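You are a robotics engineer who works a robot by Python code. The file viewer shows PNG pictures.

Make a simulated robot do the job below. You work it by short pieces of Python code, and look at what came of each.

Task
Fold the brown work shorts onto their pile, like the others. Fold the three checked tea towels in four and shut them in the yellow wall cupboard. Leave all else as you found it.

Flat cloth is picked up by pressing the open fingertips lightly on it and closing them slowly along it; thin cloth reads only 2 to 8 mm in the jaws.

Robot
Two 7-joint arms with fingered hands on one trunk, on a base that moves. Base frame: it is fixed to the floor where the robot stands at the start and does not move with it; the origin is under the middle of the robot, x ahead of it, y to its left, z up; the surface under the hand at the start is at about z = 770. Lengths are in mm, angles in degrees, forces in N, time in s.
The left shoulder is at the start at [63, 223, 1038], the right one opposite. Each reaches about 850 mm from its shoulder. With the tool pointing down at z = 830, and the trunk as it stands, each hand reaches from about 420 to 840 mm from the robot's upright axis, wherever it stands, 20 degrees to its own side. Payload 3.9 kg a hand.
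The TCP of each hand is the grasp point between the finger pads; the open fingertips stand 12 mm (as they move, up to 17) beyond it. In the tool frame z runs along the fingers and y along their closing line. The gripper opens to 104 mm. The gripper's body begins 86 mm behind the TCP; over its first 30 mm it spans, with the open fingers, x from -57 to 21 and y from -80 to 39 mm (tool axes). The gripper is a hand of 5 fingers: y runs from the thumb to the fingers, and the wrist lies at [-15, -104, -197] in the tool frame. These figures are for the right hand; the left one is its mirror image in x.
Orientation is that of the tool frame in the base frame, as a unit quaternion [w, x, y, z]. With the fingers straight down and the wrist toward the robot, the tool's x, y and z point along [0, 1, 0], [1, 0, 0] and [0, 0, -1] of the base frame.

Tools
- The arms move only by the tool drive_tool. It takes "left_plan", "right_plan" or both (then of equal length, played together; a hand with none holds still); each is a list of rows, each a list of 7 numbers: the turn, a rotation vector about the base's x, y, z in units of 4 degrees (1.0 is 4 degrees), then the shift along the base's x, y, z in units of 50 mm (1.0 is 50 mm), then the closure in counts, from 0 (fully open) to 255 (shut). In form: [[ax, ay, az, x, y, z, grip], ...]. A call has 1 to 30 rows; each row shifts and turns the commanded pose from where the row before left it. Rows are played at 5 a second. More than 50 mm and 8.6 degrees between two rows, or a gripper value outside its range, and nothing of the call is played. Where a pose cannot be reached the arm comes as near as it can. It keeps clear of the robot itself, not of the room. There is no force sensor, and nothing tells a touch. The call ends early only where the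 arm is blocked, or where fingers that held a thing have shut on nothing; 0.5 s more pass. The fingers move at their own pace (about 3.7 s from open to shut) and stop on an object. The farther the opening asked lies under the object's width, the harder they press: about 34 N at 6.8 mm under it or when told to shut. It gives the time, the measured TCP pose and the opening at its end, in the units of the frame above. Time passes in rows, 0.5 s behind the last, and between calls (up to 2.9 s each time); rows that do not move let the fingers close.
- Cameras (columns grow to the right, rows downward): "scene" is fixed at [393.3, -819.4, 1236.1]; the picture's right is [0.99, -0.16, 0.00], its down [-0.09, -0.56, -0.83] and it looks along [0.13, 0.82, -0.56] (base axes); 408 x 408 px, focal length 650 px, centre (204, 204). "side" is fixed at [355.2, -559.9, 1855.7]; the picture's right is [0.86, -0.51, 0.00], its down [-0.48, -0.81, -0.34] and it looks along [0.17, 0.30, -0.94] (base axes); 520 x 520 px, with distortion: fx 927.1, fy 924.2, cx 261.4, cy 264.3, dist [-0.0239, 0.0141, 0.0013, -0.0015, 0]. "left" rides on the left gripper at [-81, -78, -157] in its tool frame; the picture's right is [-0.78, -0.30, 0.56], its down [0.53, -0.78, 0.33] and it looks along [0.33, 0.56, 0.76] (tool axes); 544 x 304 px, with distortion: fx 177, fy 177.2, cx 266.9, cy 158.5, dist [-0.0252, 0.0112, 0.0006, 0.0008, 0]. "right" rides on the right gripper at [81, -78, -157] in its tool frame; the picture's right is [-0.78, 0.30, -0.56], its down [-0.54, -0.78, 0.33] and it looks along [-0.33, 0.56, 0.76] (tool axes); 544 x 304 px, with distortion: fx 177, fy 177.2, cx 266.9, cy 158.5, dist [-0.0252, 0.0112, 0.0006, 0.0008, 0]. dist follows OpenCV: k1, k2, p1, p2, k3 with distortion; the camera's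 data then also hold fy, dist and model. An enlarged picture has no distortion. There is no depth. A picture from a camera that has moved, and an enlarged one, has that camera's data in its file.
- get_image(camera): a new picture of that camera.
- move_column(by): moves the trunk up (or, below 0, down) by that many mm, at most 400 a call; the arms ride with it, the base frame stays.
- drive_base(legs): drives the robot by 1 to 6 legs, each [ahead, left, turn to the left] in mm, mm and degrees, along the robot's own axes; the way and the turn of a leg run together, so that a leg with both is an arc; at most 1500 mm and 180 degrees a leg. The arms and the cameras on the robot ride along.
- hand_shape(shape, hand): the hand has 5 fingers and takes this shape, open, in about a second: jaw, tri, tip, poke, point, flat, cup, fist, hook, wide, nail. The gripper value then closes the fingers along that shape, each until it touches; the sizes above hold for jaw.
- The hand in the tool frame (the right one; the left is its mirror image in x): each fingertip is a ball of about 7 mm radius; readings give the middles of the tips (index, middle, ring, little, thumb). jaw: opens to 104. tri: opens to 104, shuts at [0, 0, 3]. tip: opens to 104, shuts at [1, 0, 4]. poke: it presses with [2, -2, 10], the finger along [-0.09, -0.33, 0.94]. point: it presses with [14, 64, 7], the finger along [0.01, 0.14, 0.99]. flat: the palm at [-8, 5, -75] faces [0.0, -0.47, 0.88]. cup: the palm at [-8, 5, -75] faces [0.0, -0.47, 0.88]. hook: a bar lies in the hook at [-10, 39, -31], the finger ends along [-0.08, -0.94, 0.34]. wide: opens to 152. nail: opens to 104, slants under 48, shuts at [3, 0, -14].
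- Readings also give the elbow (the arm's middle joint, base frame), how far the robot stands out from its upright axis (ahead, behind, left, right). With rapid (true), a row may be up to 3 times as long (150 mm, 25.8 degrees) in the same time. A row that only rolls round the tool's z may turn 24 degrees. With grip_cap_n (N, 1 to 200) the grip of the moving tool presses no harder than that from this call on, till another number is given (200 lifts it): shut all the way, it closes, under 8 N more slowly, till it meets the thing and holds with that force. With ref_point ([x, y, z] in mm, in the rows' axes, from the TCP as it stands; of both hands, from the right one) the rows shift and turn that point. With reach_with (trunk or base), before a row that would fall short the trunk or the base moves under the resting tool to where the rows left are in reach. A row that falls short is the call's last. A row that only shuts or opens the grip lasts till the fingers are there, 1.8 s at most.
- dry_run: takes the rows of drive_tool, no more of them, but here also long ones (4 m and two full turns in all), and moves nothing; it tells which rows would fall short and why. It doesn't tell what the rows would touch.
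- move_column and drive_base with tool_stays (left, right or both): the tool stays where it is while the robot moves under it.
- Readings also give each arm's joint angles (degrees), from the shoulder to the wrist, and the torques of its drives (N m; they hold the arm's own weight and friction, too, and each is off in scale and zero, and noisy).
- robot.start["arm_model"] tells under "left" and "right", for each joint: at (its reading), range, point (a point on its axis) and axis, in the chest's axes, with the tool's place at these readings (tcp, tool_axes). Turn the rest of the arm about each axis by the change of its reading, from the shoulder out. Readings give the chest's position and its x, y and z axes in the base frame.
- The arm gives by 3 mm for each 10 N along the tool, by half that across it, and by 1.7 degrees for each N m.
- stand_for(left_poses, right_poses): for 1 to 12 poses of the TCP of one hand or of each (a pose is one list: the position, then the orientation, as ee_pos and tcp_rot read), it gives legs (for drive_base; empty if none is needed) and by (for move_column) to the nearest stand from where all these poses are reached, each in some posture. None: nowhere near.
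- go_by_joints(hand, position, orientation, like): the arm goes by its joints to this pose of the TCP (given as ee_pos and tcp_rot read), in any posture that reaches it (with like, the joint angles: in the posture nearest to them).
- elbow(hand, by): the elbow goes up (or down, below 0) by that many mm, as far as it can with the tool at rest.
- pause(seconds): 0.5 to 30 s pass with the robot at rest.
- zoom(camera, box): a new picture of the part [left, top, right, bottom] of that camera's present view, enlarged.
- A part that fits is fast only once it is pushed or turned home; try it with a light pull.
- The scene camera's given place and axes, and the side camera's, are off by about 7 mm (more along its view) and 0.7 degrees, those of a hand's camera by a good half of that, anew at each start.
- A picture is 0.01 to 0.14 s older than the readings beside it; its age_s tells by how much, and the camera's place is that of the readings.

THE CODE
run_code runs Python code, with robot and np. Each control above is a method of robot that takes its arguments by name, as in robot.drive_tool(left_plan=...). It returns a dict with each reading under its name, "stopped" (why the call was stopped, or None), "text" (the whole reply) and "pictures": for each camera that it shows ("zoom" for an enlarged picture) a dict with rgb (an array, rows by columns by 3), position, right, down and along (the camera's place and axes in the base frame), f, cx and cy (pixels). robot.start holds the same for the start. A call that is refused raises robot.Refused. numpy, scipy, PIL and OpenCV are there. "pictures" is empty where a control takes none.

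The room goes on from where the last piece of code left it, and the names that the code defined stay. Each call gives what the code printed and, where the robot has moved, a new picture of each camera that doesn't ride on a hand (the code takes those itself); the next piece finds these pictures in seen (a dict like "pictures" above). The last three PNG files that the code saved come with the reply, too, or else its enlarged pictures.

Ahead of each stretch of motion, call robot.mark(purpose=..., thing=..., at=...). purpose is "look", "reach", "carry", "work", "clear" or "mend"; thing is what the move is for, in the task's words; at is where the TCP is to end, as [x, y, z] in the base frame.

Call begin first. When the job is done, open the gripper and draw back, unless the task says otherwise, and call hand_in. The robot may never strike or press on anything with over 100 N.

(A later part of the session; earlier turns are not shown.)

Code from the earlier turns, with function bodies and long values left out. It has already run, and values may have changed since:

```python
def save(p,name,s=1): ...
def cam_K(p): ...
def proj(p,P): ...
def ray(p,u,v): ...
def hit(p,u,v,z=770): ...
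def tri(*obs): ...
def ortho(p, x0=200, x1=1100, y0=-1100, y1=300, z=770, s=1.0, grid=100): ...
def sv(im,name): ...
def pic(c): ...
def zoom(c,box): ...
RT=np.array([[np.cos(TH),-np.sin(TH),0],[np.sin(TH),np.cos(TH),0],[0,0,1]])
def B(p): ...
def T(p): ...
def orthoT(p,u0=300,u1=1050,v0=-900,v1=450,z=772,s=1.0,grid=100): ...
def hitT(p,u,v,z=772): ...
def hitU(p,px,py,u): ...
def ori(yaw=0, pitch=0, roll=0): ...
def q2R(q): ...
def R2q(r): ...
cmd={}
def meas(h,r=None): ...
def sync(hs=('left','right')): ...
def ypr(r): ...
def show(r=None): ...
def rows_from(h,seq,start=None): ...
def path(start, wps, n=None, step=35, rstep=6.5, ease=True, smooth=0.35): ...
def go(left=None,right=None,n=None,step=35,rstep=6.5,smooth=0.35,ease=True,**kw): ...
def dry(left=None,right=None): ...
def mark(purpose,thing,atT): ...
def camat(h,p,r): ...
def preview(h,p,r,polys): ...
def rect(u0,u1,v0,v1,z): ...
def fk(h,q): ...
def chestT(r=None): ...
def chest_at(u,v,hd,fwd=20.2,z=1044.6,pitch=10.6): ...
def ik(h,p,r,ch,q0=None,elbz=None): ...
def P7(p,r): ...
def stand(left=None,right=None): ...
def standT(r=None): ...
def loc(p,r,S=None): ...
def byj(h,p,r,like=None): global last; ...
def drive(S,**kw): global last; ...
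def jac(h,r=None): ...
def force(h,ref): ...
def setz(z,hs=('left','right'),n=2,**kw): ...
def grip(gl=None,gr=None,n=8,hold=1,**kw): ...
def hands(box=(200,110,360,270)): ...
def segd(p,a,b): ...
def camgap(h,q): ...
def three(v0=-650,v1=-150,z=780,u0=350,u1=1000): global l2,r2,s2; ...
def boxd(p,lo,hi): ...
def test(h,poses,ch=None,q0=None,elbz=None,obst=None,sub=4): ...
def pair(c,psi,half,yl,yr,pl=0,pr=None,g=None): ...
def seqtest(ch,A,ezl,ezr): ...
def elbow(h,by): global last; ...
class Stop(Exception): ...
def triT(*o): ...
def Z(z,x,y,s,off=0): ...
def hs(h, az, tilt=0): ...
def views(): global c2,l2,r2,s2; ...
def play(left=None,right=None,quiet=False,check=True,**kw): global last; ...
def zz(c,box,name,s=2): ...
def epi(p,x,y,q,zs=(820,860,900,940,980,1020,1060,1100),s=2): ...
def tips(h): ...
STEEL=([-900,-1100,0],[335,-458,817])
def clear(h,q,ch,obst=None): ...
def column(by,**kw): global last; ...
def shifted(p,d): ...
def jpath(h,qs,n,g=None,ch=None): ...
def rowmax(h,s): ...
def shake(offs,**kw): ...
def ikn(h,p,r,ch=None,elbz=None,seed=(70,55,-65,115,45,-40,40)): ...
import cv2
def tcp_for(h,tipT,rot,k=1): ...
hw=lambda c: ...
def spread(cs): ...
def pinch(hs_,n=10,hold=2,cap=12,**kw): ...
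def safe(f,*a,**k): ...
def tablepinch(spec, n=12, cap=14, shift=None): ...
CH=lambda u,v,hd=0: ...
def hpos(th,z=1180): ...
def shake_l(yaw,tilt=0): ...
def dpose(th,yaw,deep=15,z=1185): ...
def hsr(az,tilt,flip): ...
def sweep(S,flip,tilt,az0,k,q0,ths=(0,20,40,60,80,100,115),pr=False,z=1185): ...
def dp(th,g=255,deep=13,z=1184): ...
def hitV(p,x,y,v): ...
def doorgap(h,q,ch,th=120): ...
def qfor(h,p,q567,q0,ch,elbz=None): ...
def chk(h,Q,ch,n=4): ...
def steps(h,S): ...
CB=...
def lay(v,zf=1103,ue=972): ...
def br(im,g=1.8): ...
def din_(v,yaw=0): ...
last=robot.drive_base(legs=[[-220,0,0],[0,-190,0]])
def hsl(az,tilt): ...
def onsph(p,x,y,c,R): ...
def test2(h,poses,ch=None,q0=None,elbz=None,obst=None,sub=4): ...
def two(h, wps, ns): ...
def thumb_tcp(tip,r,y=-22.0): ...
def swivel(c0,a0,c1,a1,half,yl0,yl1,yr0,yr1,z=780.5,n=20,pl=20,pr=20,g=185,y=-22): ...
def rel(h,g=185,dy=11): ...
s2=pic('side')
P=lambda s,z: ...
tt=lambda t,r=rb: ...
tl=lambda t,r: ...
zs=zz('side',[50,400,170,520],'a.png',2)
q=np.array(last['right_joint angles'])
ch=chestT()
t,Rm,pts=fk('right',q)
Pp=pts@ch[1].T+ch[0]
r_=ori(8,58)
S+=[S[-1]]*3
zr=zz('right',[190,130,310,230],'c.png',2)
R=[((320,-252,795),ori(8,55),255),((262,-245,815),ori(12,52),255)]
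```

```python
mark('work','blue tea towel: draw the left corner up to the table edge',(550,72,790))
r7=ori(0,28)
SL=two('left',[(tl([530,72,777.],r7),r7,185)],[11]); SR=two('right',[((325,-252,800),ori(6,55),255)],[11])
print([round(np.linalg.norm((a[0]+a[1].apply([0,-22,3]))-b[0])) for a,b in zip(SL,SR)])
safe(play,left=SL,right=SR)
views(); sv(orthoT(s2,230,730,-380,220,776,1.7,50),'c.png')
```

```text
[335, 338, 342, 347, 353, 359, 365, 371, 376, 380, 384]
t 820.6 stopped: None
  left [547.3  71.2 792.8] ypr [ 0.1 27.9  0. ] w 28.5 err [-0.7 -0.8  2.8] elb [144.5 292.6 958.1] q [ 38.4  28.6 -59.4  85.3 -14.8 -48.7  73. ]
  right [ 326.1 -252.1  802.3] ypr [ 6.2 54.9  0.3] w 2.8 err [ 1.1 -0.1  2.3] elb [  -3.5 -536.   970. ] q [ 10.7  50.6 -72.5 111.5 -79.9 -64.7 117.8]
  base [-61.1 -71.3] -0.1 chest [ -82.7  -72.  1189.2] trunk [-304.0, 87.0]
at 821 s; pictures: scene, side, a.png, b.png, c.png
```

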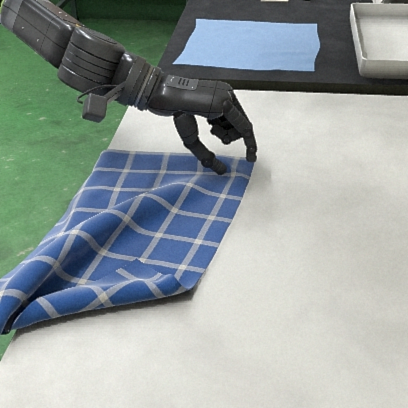

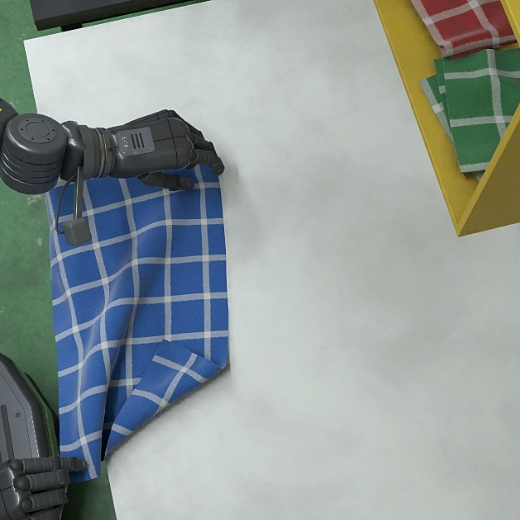

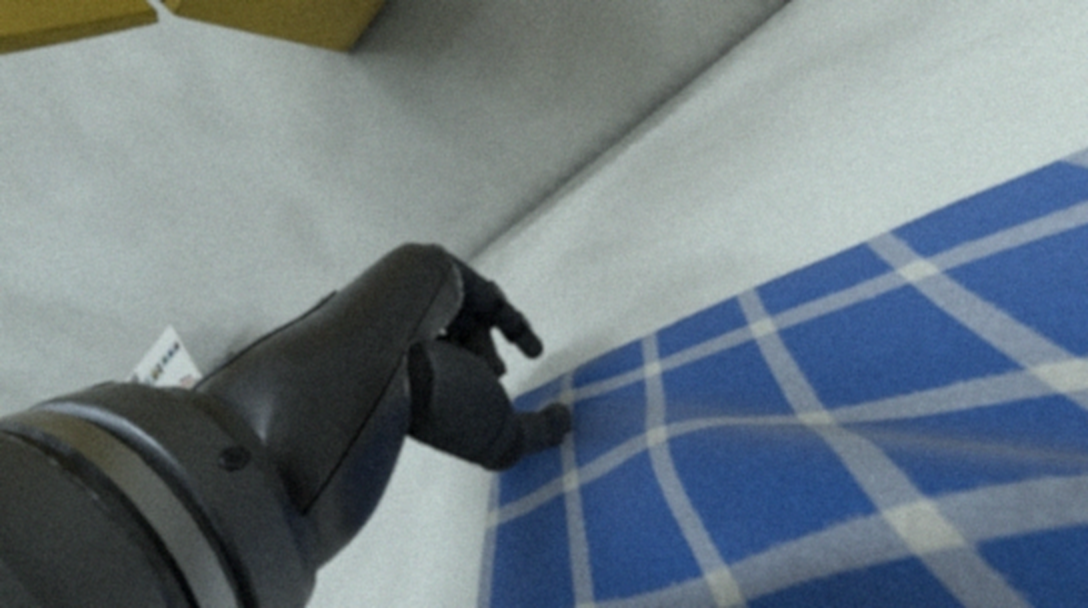

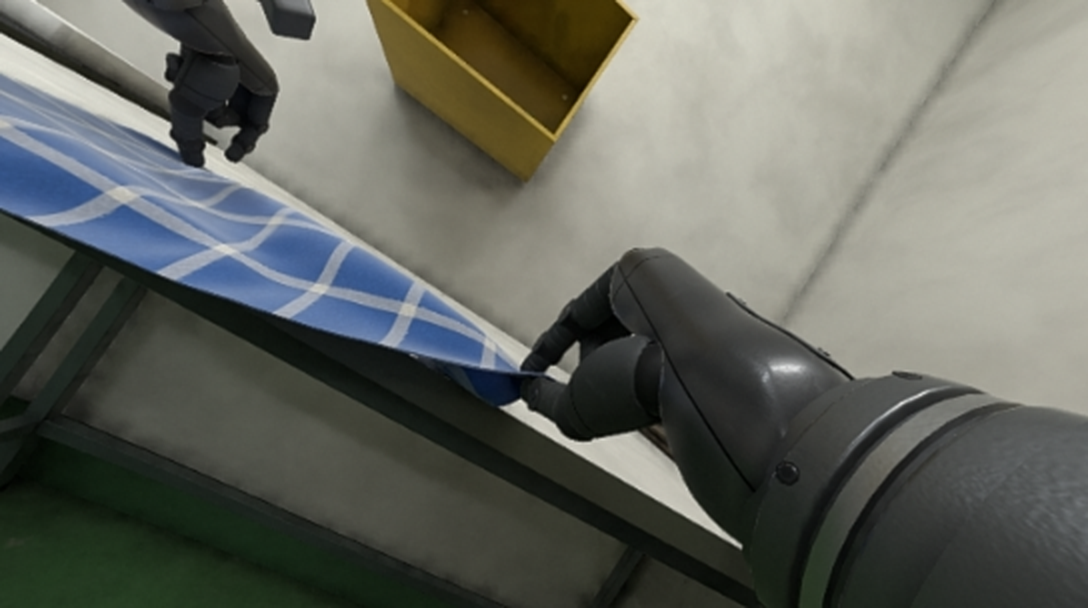

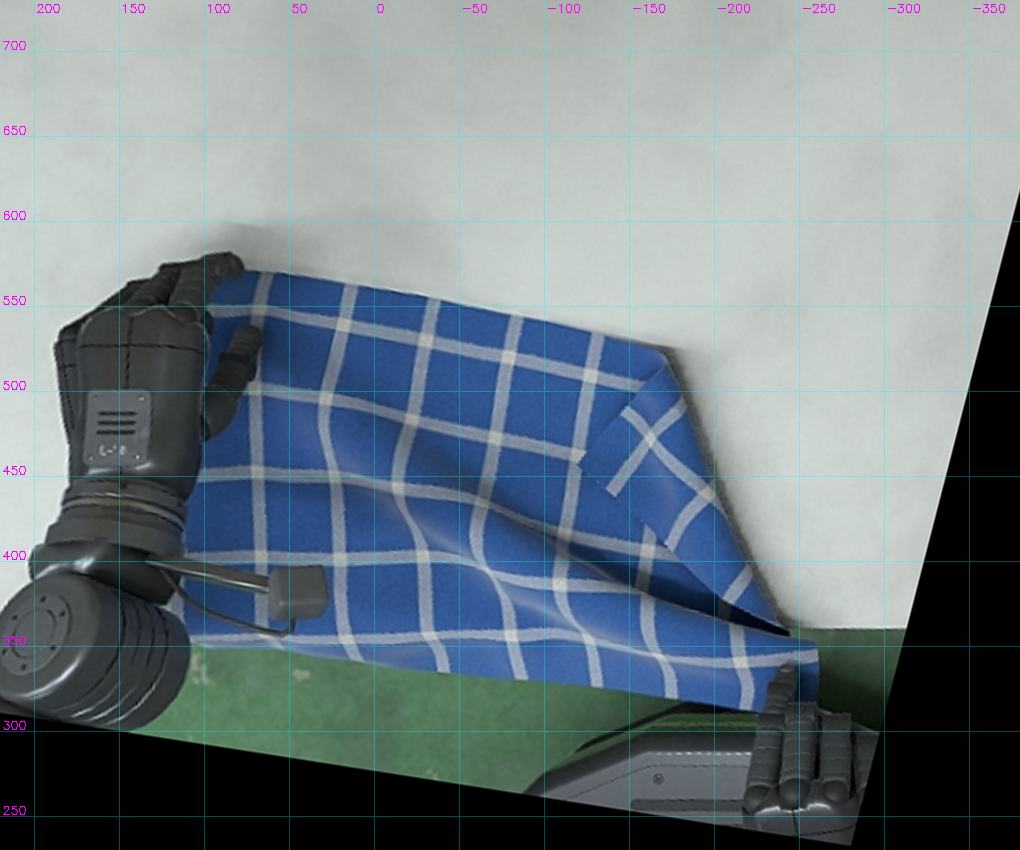

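```python
mark('reach','blue tea towel, left corner',(348,100,772))
SL=two('left',[(tl([542,72,777.],r7),r7,185)],[2]); SR=two('right',[((337,-252,798),ori(6,55),255)],[2])
W=[(SL[-1][0]+[-15,3,35],ori(0,32),180),((340,102,835),ori(-6,46),155),((305,104,805),ori(-8,54),150),((303,104,774),ori(-8,58),150)]
test2('left',W)
SL+=path(SL[-1],W,13)
safe(play,left=SL,right=SR)
zl=zz('left',[214,110,374,250],'c.png',2); zs=zz('side',[10,130,130,250],'a.png',2); print(tips('left')[[0,4]])
```

```text
l [545.  75. 825.] e 0.0 q [ 38.  31. -58.  91. -18. -50.  74.] elb [138. 304. 960.] cam 107 cup/table [269  54] door 206
   l [340. 102. 835.] e 0.0 q [  7.  51. -59. 123. -60. -57.  98.] elb [-13. 397. 971.] cam 107 cup/table [316  71] door 221
   l [305. 104. 805.] e 0.0 q [  1.  51. -64. 114. -84. -60. 116.] elb [-35. 394. 966.] cam 107 cup/table [479 103] door 280
   l [303. 104. 774.] e 0.0 q [  1.  47. -66. 104. -93. -63. 125.] elb [-35. 378. 950.] cam 107 cup/table [525  99] door 320
t 825.8 stopped: None
  left [303.2 103.8 774.3] ypr [-7.8 58.   0.3] w 41.8 err [ 0.2 -0.2  0.3] elb [-42.4 373.9 948. ] q [ -1.   45.8 -62.7 104.4 -94.7 -61.3 125.2]
  right [ 337.1 -252.1  800.3] ypr [ 6.2 54.9  0.2] w 2.8 err [ 0.1 -0.1  2.3] elb [   5.1 -533.5  970. ] q [ 12.8  50.1 -73.2 109.7 -78.8 -64.1 118.5]
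  base [-61.1 -71.3] -0.1 chest [ -83.6  -71.4 1189.8] trunk [-304.0, 87.0]
[[321.4 101.8 795.6]
 [289.9 105.5 747.3]]
at 826 s; pictures: scene, side, c.png, a.png
```

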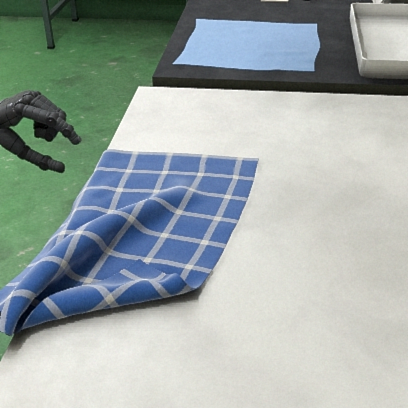

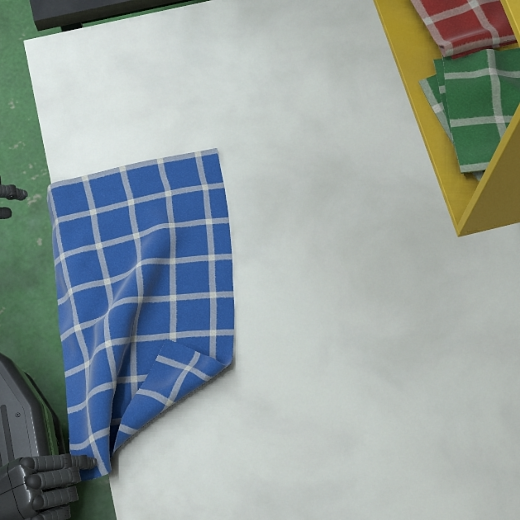

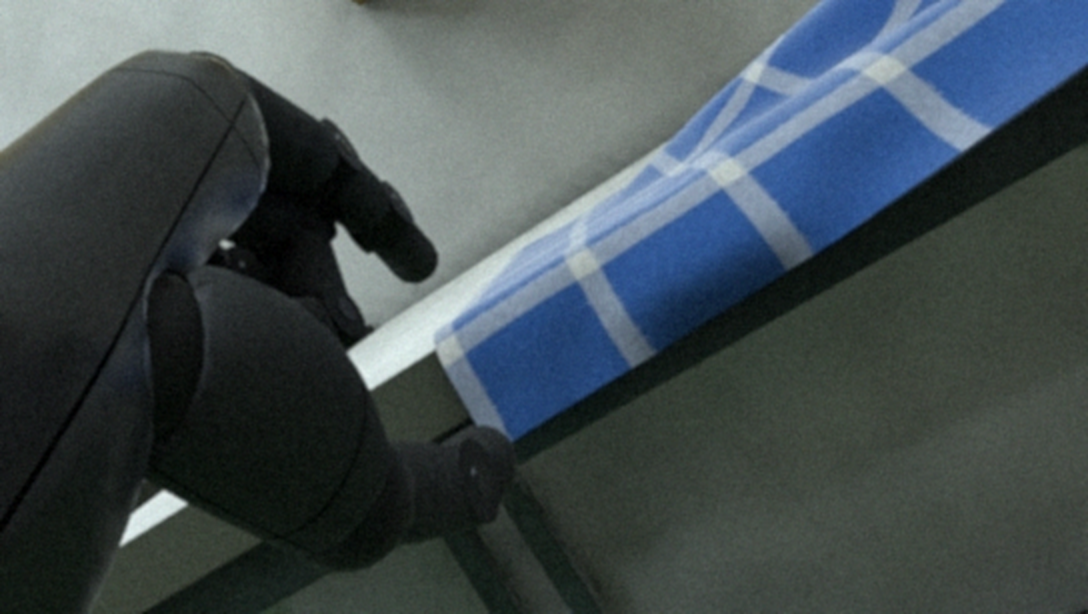

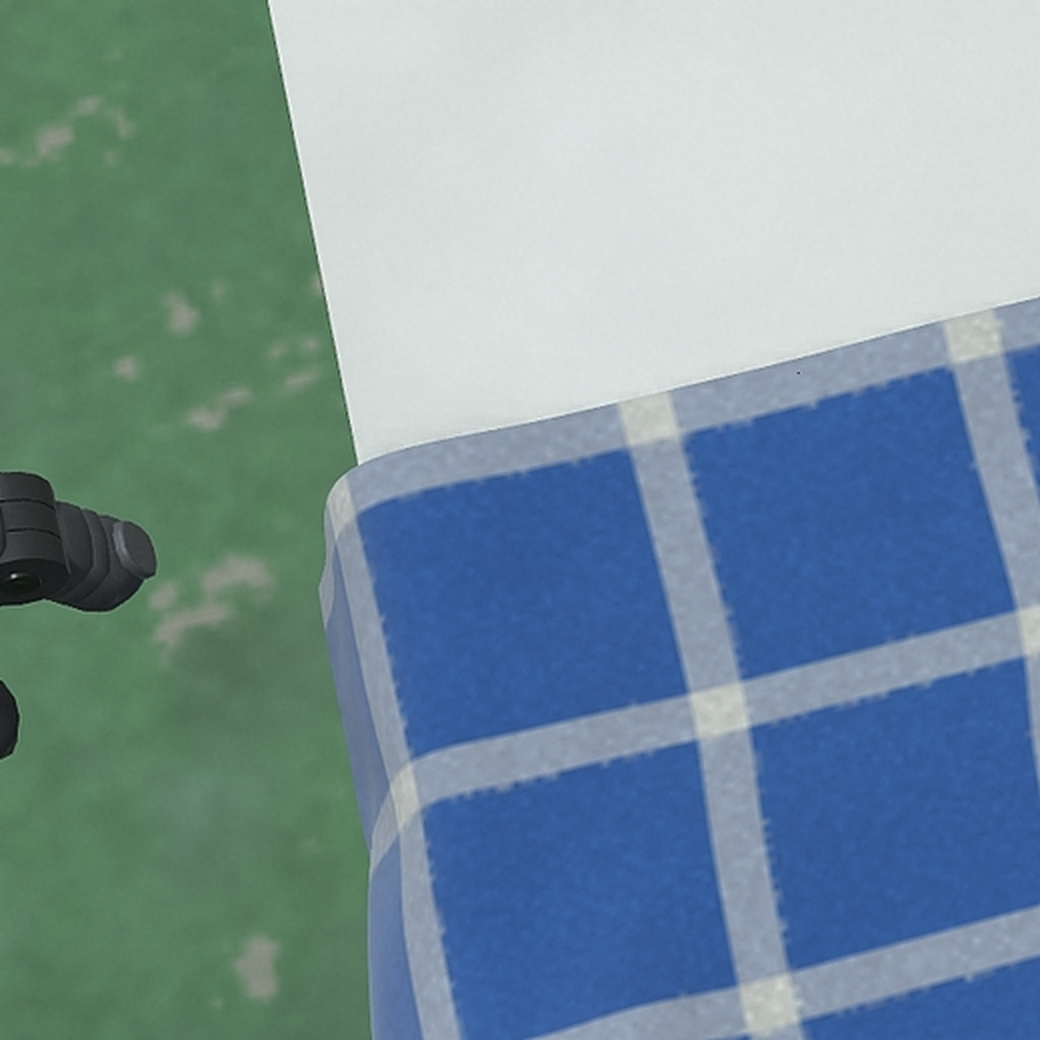

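```python
print('top',hitU(zl,400/2,372/2,361),'bottom',hitU(zl,455/2,432/2,361),hitU(zl,150/2,595/2,361))
print(triT((zs,378/2,850/2),(zl,643/2,360/2)),triT((zs,322/2,605/2),(zl,505/2,447/2)))
print(triT((zs,340/2,510/2),(zl,450/2,350/2)),triT((zs,403/2,795/2),(zl,584/2,264/2)))
print(T(zl['position']))
l2=pic('left'); sv(br(cv2.resize(l2['rgb'],None,fx=2,fy=2),1.6),'a.png')
zc=zz('scene',[20,110,160,250],'b.png',2)
```

```text
top [361.  133.5 769.9] bottom [361.  128.9 744.2] [361.  258.2 750.5]
(array([349.2,  68.9, 738.2]), [4.4, 4.4]) (array([347.9, 115.2, 735.9]), [1.6, 1.6])
(array([357.3, 114.9, 768. ]), [0.7, 0.7]) (array([358.3,  65.7, 768.6]), [1.7, 1.7])
[119.7  47.1 791.5]
at 826 s; pictures: a.png, b.png
```

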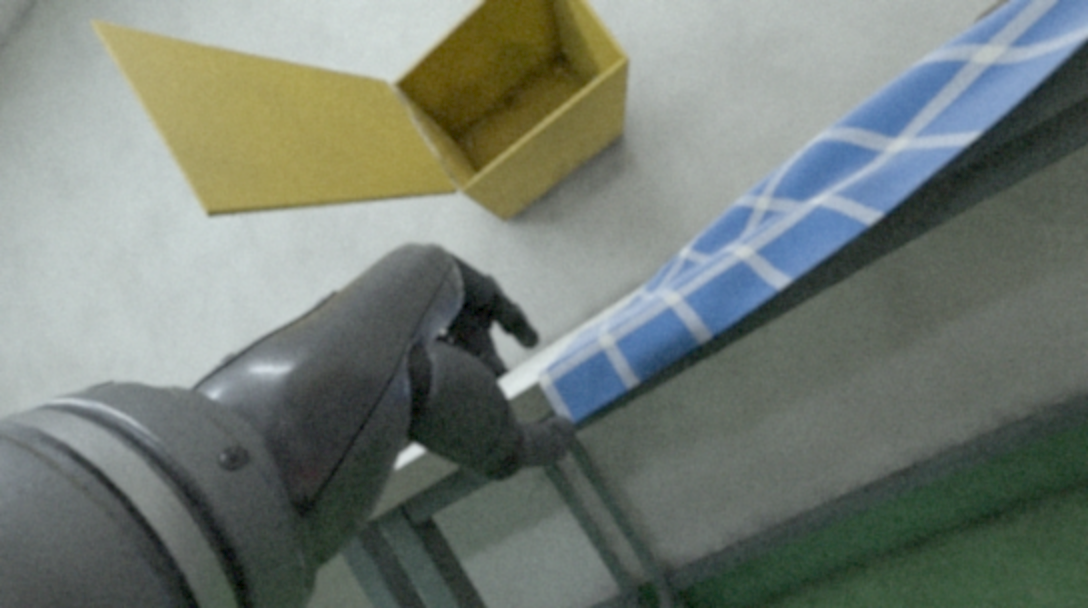

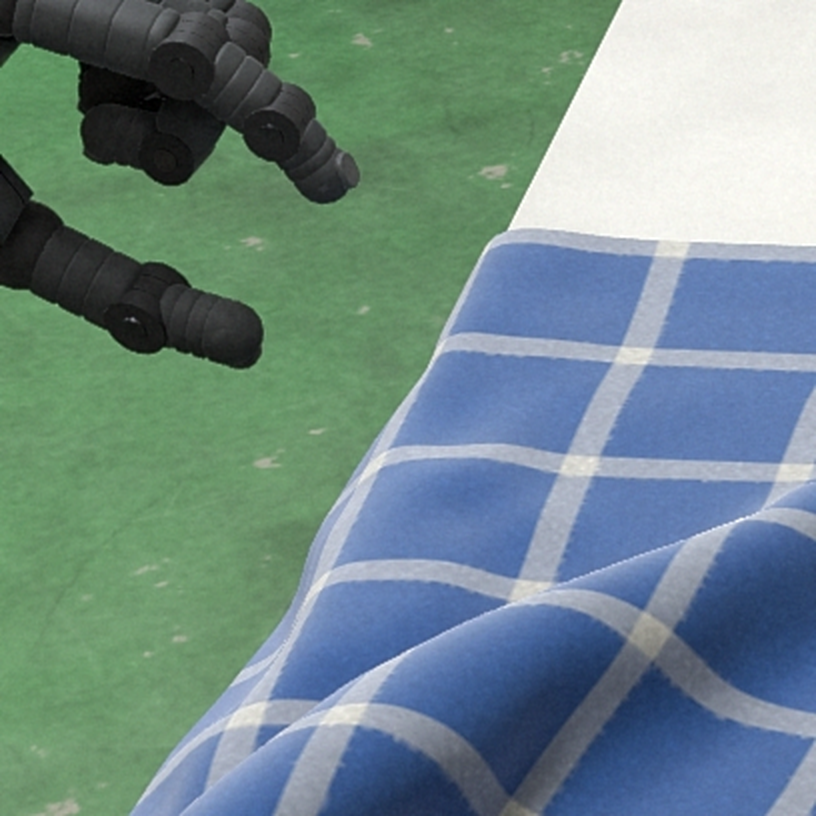

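```python
r8=ori(-8,58); c8=135
ix=lambda u,z,v=101: np.array([u,v,z])-r8.apply([0,31.8,3.8])
W=[(ix(345,789),r8,c8),(ix(373,787),r8,c8),(ix(375,776.5),r8,c8)]
S=path(cmd['left'],W,6,smooth=0.1)+[(ix(375+s,776.5),r8,c8) for s in (0,5,10,15)]+[(ix(389,782),r8,c8),(ix(385,787),r8,c8)]
safe(play,left=S)
zl=zz('left',[214,110,374,250],'c.png',2); zs=zz('side',[10,130,130,250],'a.png',2); print(tips('left')[[0,4]])
```

```text
t 828.7 stopped: None
  left [365.9 103.3 762.5] ypr [-7.9 58.   0.3] w 49.2 err [ 0.8 -0.5  0.5] elb [-10.8 354.9 934. ] q [  6.1  41.4 -60.8  95.9 -92.6 -55.1 128.1]
  right [ 337.4 -252.   800. ] ypr [ 6.2 54.9  0.2] w 2.5 err [ 0.4 -0.   2. ] elb [   5.1 -533.5  969. ] q [ 12.8  50.  -73.2 109.7 -78.8 -64.1 118.6]
  base [-61.1 -71.3] -0.1 chest [ -83.5  -71.4 1189.8] trunk [-304.0, 87.0]
[[386.1 100.1 787.8]
 [351.5 106.2 733.8]]
at 829 s; pictures: scene, side, c.png, a.png
```

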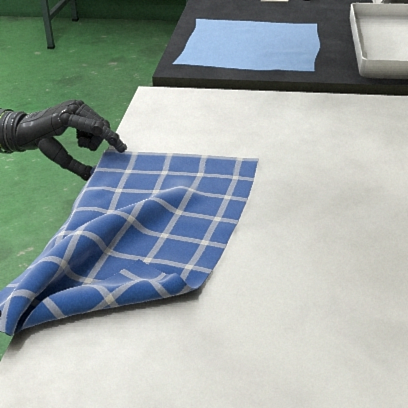

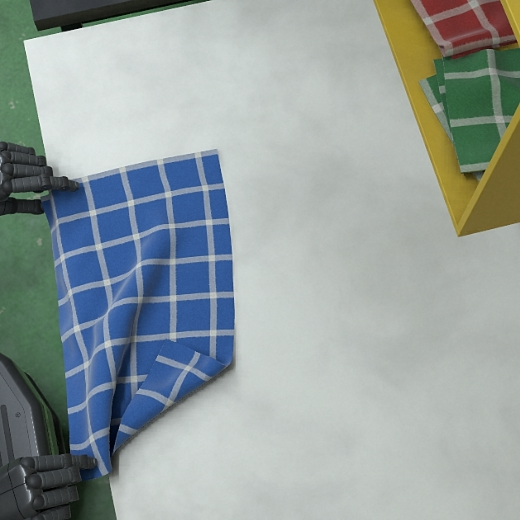

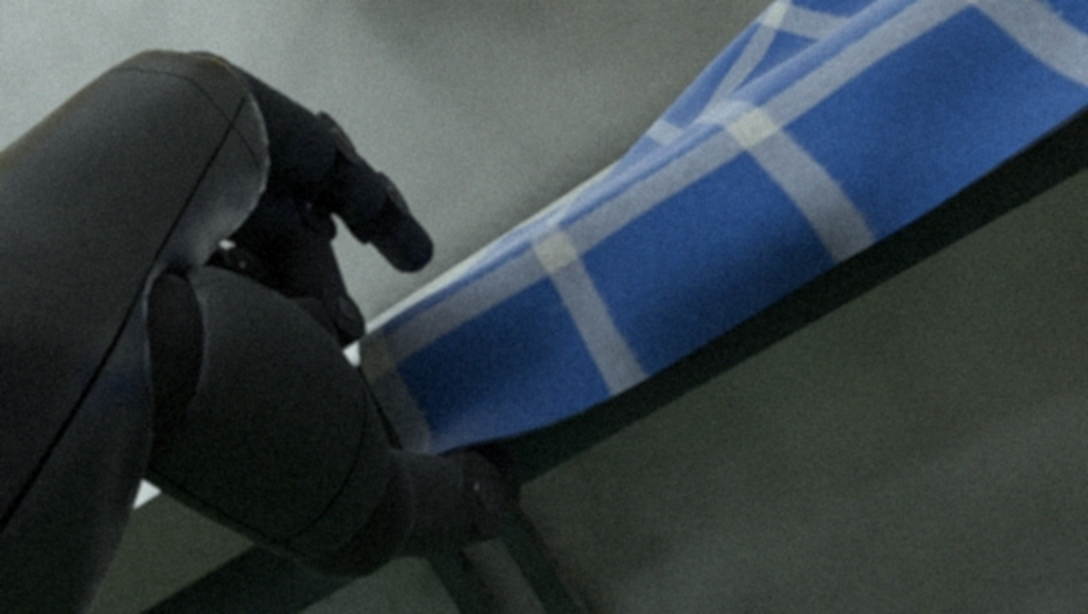

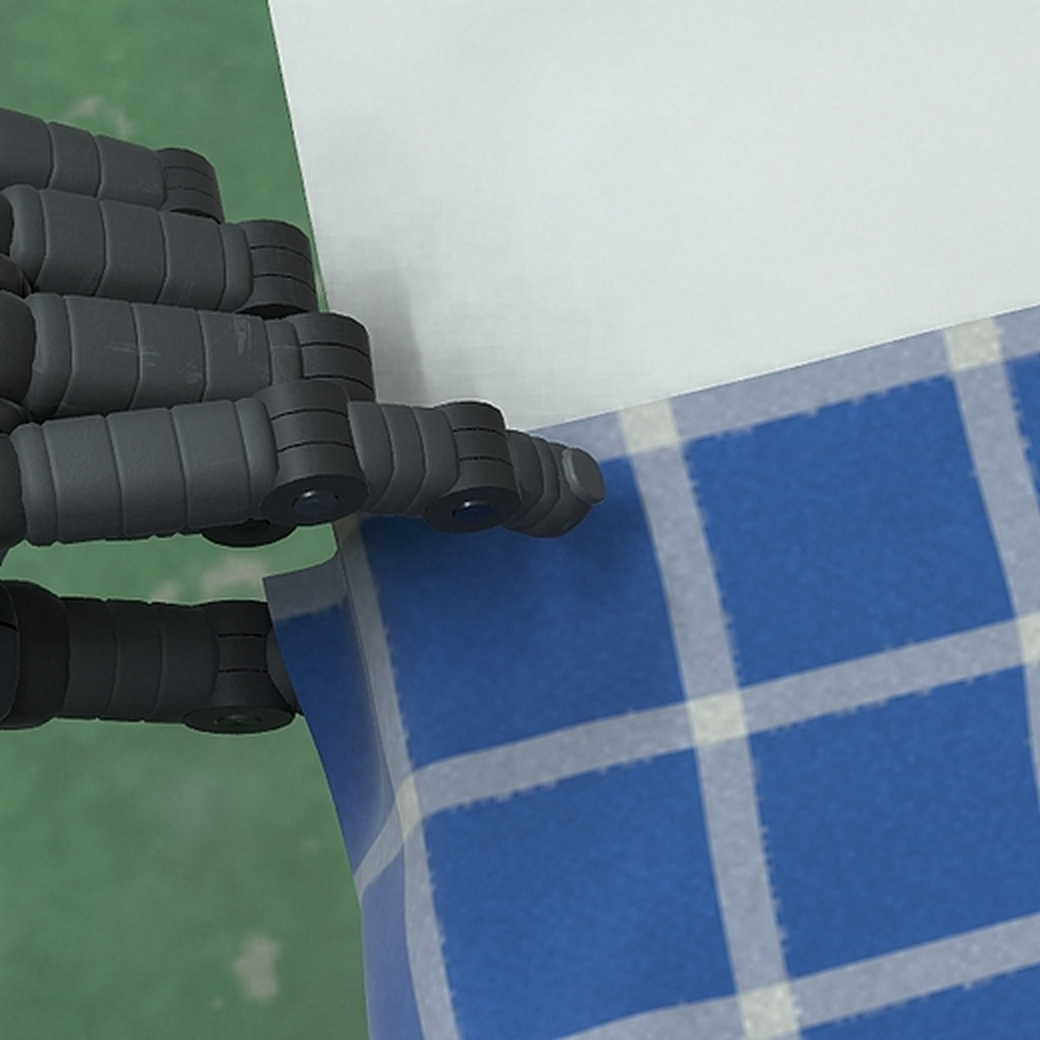

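```python
TH=[(350,741,54),(347,749,44),(343,756,34),(340,761,24),(338,765,14)]
S=[(np.array([u,105-0.4*i,z])-r8.apply([0,-D/2,3]),r8,min(255,(118-D)/0.41)) for i,(u,z,D) in enumerate(TH)]
S=[x for a_,b_ in zip([cmd['left']]+S[:-1],S) for x in (((a_[0]+b_[0])/2,r8,(a_[2]+b_[2])/2),b_)]
S+=[(S[-1][0],r8,255)]*2
safe(play,left=S,grip_cap_n=14); cmd['left']=S[-1]
zl=zz('left',[234,130,354,230],'c.png',2); zs=zz('side',[10,130,130,250],'a.png',2); print(tips('left')[[0,4]])
```

```text
t 831.8 stopped: None
  left [339.6 102.9 772.5] ypr [-7.9 58.   0.3] w 0.0 err [ 0.4 -0.3 -0. ] elb [-26.3 365.  940. ] q [  2.6  43.6 -60.8 100.9 -92.8 -57.2 125.8]
  right [ 337.4 -252.   800. ] ypr [ 6.2 54.9  0.2] w 2.5 err [ 0.4 -0.   2. ] elb [   5.1 -533.5  969. ] q [ 12.8  50.  -73.2 109.7 -78.8 -64.1 118.6]
Traceback (most recent call last):
  File "code334", line 6, in <module>
    safe(play,left=S,grip_cap_n=14); cmd['left']=S[-1]
    ~~~~^^^^^^^^^^^^^^^^^^^^^^^^^^^
  File "code110", line 2, in safe
    try: return f(*a,**k)
                ~^^^^^^^^
  File "code52", line 20, in play
    if not quiet: show()
                  ~~~~^^
  File "code7", line 27, in show
    x,y,hd=r['robot x, y, heading']; print('  base',T([x,y,0])[:2],round(hd-np.degrees(TH),1),'chest',T(r['chest position']),'trunk',r['trunk travel left (down, up)'])
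                                                                   ~~~~~^^^^^^^^^^^^^^^^^^^^^
TypeError: type numpy.ndarray doesn't define __round__ method
at 832 s; pictures: scene, side
```

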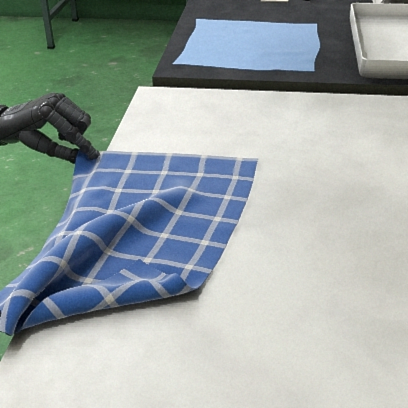

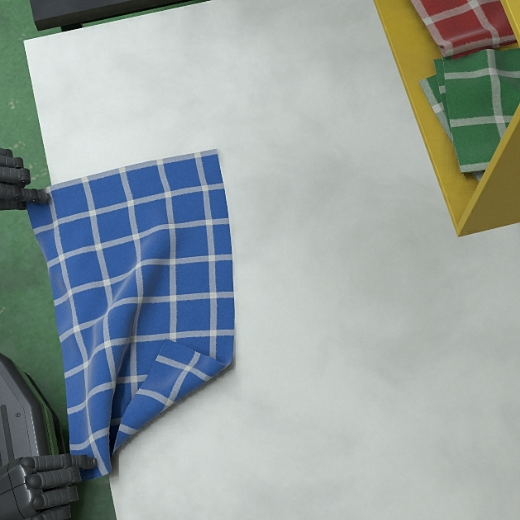

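```python
TH=np.arctan2(RT[1,0],RT[0,0]); print(np.degrees(TH)); cmd['left']=S[-1]; show()
zl=zz('left',[234,130,354,230],'c.png',2); zs=zz('side',[10,130,130,250],'a.png',2); print(tips('left')[[0,4]],tips('right')[[0,4]])
s2=pic('side'); sv(orthoT(s2,230,730,-380,220,776,1.7,50),'b.png')
```

```text
-16.100000000000005
t 831.8 stopped: None
  left [339.6 102.9 772.5] ypr [-7.9 58.   0.3] w 0.0 err [ 0.4 -0.3 -0. ] elb [-26.3 365.  940. ] q [  2.6  43.6 -60.8 100.9 -92.8 -57.2 125.8]
  right [ 337.4 -252.   800. ] ypr [ 6.2 54.9  0.2] w 2.5 err [ 0.4 -0.   2. ] elb [   5.1 -533.5  969. ] q [ 12.8  50.  -73.2 109.7 -78.8 -64.1 118.6]
  base [-61.1 -71.3] -0.1 chest [ -83.5  -71.4 1189.8] trunk [-304.0, 87.0]
[[344.5  99.4 773.5]
 [338.  103.7 762.8]] [[ 343.6 -249.5  803.3]
 [ 335.  -255.   795.1]]
at 832 s; pictures: c.png, a.png, b.png
```

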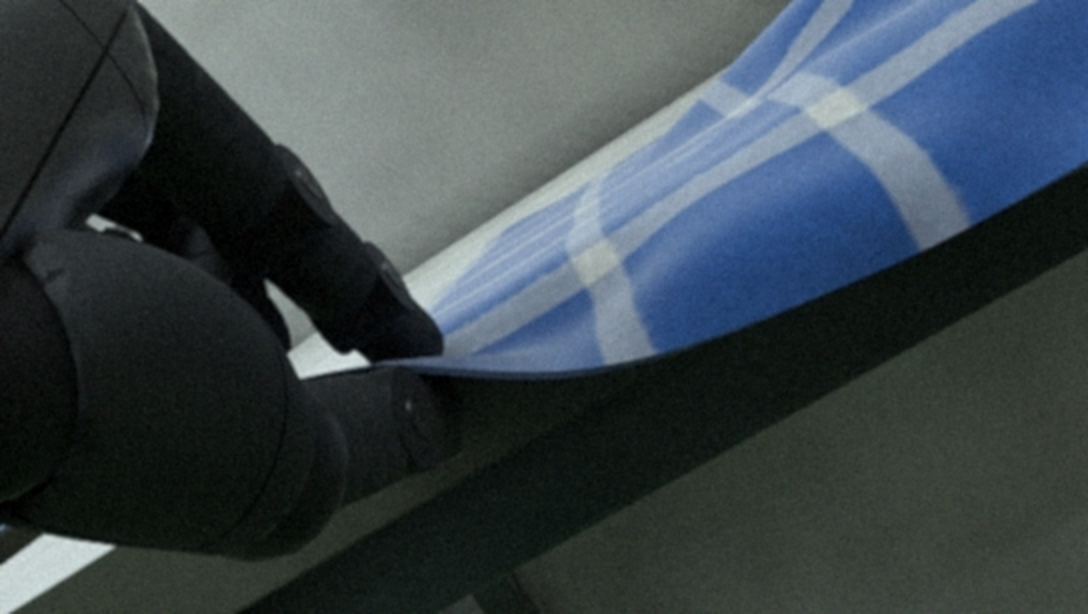

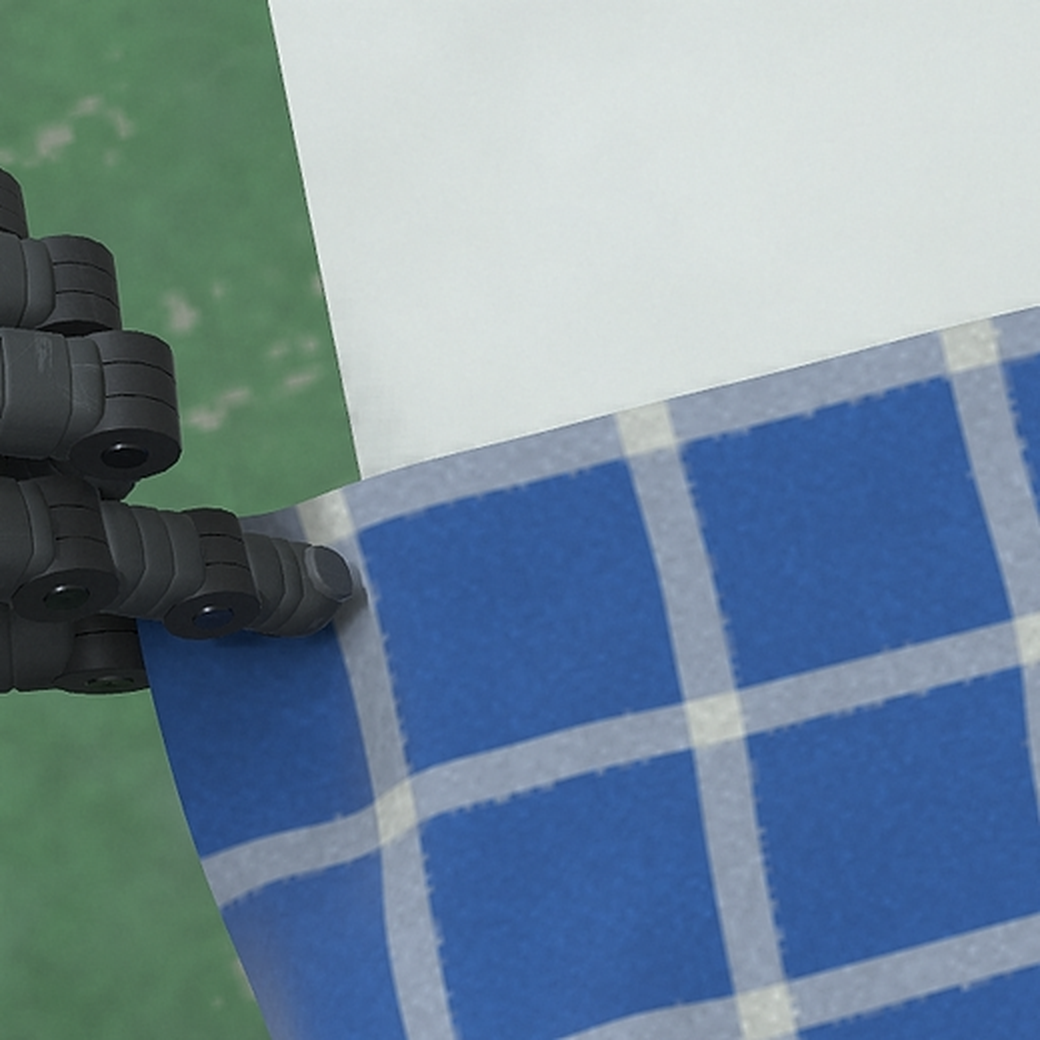

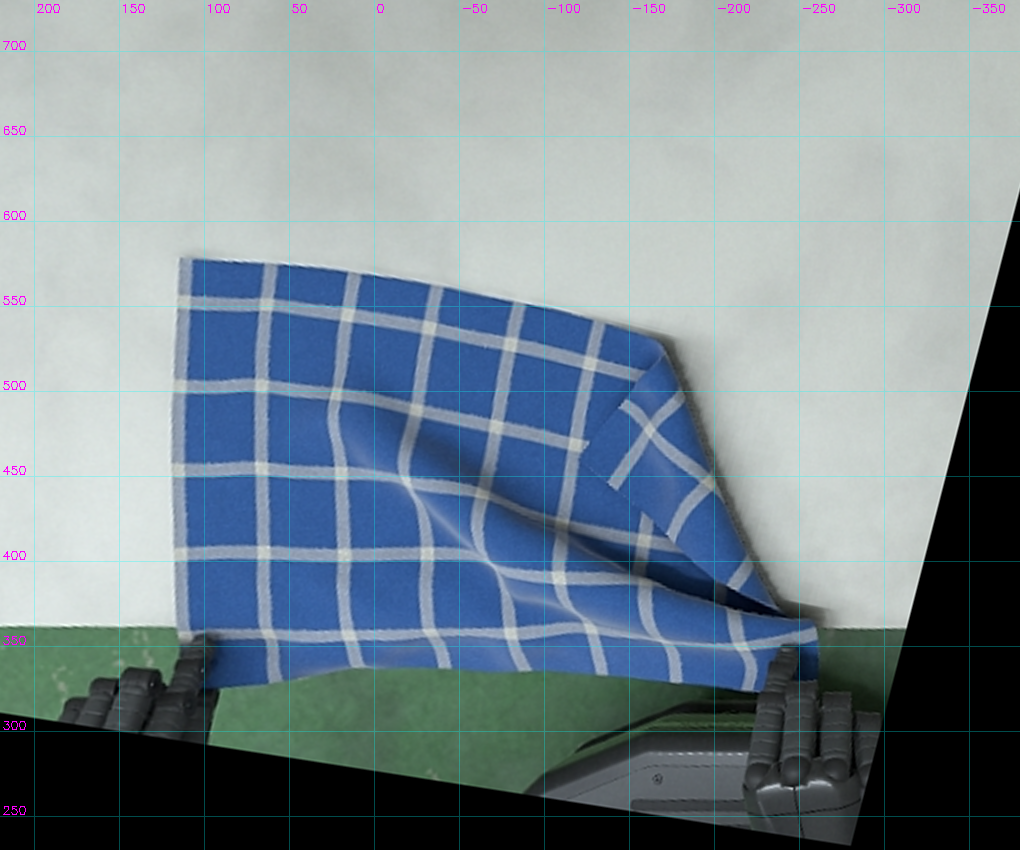

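```python
vl,vr=88,-272
Wl=[((350,96,865),ori(-5,35),255),((355,vl,960),ori(0,14),255),((345,vl,1050),ori(0,0),255)]
Wr=[((350,-262,870),ori(4,35),255),((355,vr,960),ori(0,14),255),((345,vr,1050),ori(0,0),255)]
W=[(338,975,-3),(440,915,0),(560,868,8),(660,842,18)]
test2('left',Wl+[((u,vl,z),ori(0,p),255) for u,z,p in W]); test2('right',Wr+[((u,vr,z),ori(0,p),255) for u,z,p in W])
```

```text
l [350.  96. 865.] e 0.0 q [ 16.  52. -58. 131. -32. -63.  80.] elb [ 21. 400. 982.] cam 107 cup/table [429  73] door 240
   l [355.  88. 960.] e 0.0 q [ 41.  44. -49. 138.  17. -96.  62.] elb [ 123.  368. 1004.] cam 107 cup/table [371 154] door 193
   l [ 345.   88. 1050.] e 0.0 q [  64.   40.  -45.  132.   50. -113.   64.] elb [ 195.  351. 1079.] cam 107 cup/table [358 229] door 141
   l [338.  88. 975.] e 0.0 q [  54.   43.  -50.  132.   43. -105.   65.] elb [ 164.  364. 1046.] cam 107 cup/table [356 245] door 150
   l [440.  88. 915.] e 0.0 q [ 53.  39. -55. 111.  33. -87.  55.] elb [ 171.  344. 1030.] cam 107 cup/table [270 188] door 140
   l [560.  88. 868.] e 0.0 q [ 55.  29. -57.  84.  25. -65.  49.] elb [ 199.  298. 1021.] cam 107 cup/table [190 138] door 125
   l [660.  88. 842.] e 0.0 q [ 59.  18. -58.  55.  17. -42.  47.] elb [ 229.  236. 1026.] cam 107 cup/table [149 106] door 126
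   r [ 350. -262.  870.] e 0.0 q [ 26.  59. -69. 132. -32. -64.  90.] elb [  35. -565. 1025.] cam 107 cup/table [436  68] door 552
   r [ 355. -272.  960.] e 0.0 q [ 49.  59. -59. 139.  24. -84.  70.] elb [  97. -565. 1074.] cam 107 cup/table [382 153] door 508
   r [ 345. -272. 1050.] e 0.0 q [  68.   53.  -49.  132.   57. -101.   63.] elb [ 151. -546. 1118.] cam 107 cup/table [366 200] door 496
   r [ 338. -272.  975.] e 0.0 q [ 58.  55. -54. 133.  49. -94.  64.] elb [ 128. -553. 1089.] cam 107 cup/table [367 204] door 495
   r [ 440. -272.  915.] e 0.0 q [ 56.  47. -59. 111.  39. -79.  55.] elb [ 151. -522. 1062.] cam 107 cup/table [284 177] door 449
   r [ 560. -272.  868.] e 0.0 q [ 57.  36. -62.  84.  30. -60.  48.] elb [ 188. -470. 1042.] cam 107 cup/table [209 138] door 407
   r [ 660. -272.  842.] e 0.0 q [ 60.  23. -62.  55.  23. -38.  46.] elb [ 223. -404. 1037.] cam 107 cup/table [171 106] door 382
at 832 s; pictures: none, as the robot has not moved
```

```python
mark('work','blue tea towel: lift it to hang flat',(345,88,1050))
SL=two('left',Wl,[6,5,5]); SR=two('right',Wr,[6,5,5])
print([round(np.linalg.norm(a_[0]-b_[0])) for a_,b_ in zip(SL,SR)],steps('left',SL))
safe(play,left=SL,right=SR)
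views()
```

```text
[356, 356, 357, 357, 357, 358, 358, 359, 359, 360, 360, 360, 360, 360, 360, 360] (np.float64(5.8), np.float64(25.6))
t 836.3 stopped: None
  left [ 344.5   87.8 1050.6] ypr [-0.2 -0.   0. ] w 0.0 err [-0.5 -0.2  0.6] elb [ 195.1  351.9 1080. ] q [  63.9   40.2  -44.   132.6   51.1 -113.2   64.2]
  right [ 345.6 -272.3 1052.5] ypr [-0.2 -0.   0.3] w 1.8 err [ 0.6 -0.3  2.5] elb [ 157.4 -541.6 1107. ] q [  66.    51.2  -45.7  132.8   57.1 -104.2   62.5]
  base [-61.1 -71.3] -0.1 chest [ -81.3  -71.6 1189. ] trunk [-304.0, 87.0]
at 837 s; pictures: scene, side, a.png, b.png
```

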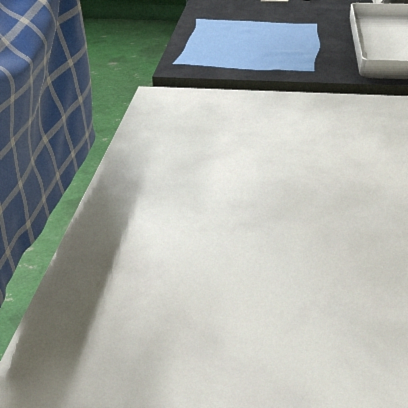

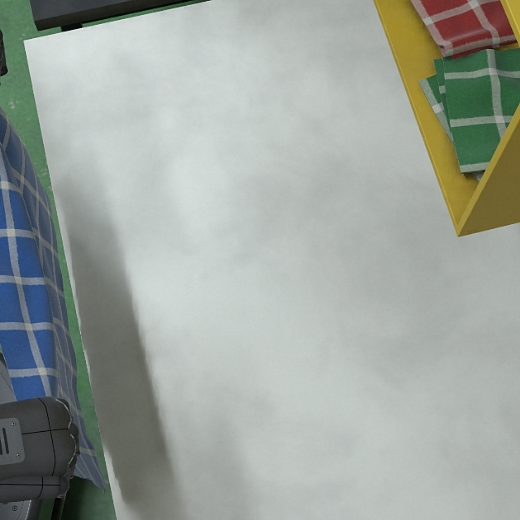

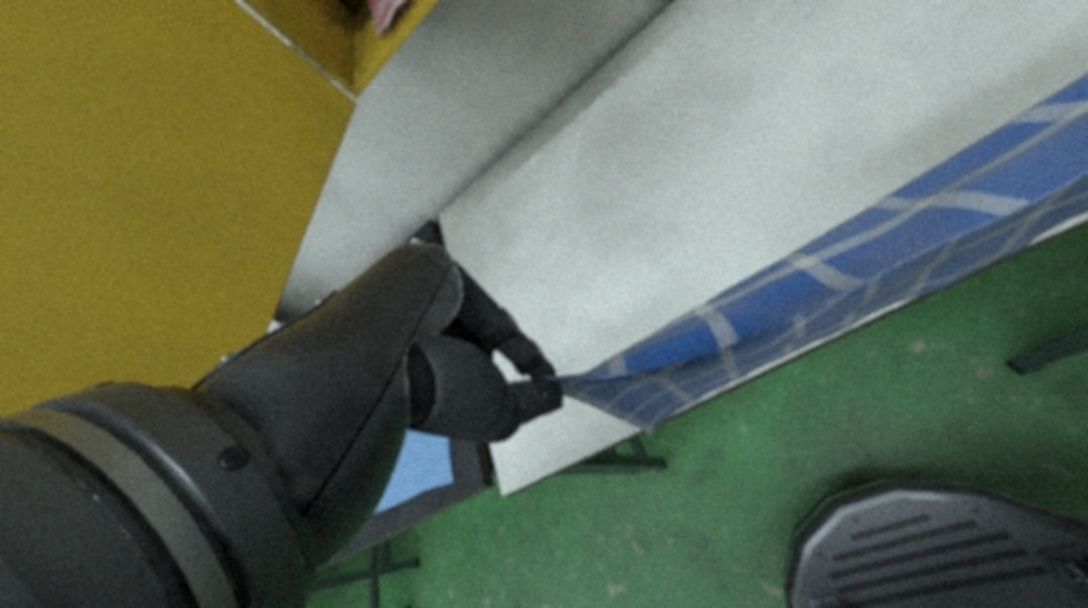

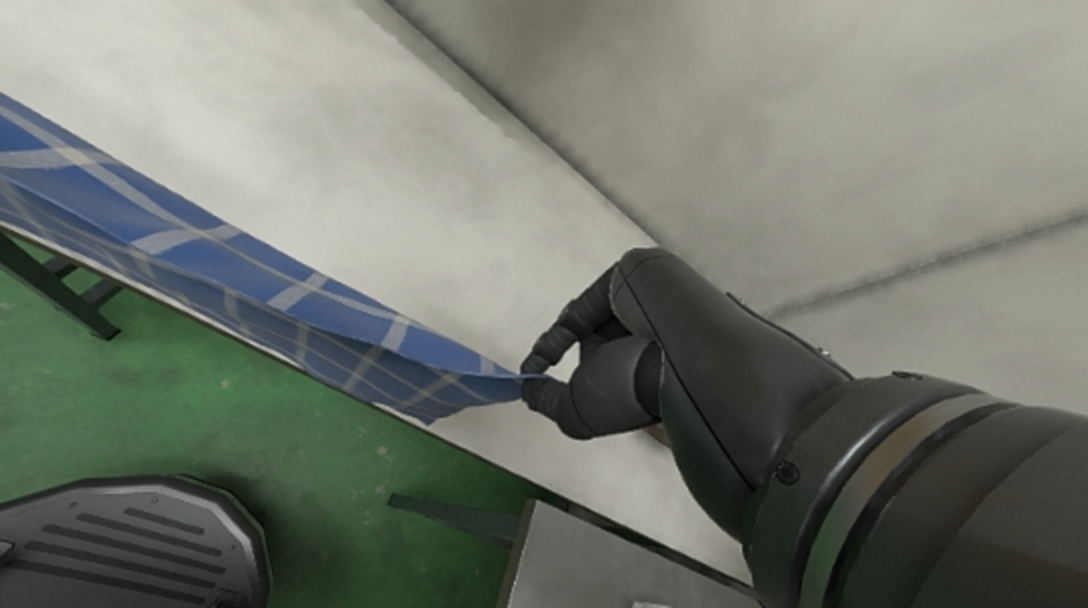

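```python
vl,vr=91,-275
Wl=[((328,vl,1022),ori(0,-3),255)]; Wr=[((328,vr,1020),ori(0,-3),255)]
test2('left',Wl); test2('right',Wr)
safe(play,left=two('left',Wl,[4]),right=two('right',Wr,[4]))
views()
```

```text
l [ 328.   91. 1022.] e 0.0 q [  60.   42.  -46.  134.   51. -112.   66.] elb [ 183.  360. 1068.] cam 107 cup/table [361 248] door 144
   r [ 328. -275. 1020.] e 0.0 q [  61.   54.  -47.  135.   56. -102.   63.] elb [ 140. -549. 1097.] cam 107 cup/table [370 212] door 497
t 838.7 stopped: None
  left [ 327.7   90.7 1022.9] ypr [-0.1 -3.   0.2] w 0.0 err [-0.3 -0.3  0.9] elb [ 180.7  372.7 1093. ] q [  65.2   45.3  -51.5  134.7   53.9 -107.9   69.3]
  right [ 328.5 -275.1 1022.7] ypr [-0.2 -2.9  0. ] w 1.8 err [ 0.5 -0.1  2.7] elb [ 142.8 -548.9 1098. ] q [  61.7   53.3  -46.9  135.1   56.3 -102.6   63.8]
  base [-61.1 -71.3] -0.1 chest [ -81.6  -71.5 1190. ] trunk [-304.0, 87.0]
at 839 s; pictures: scene, side, a.png, b.png
```

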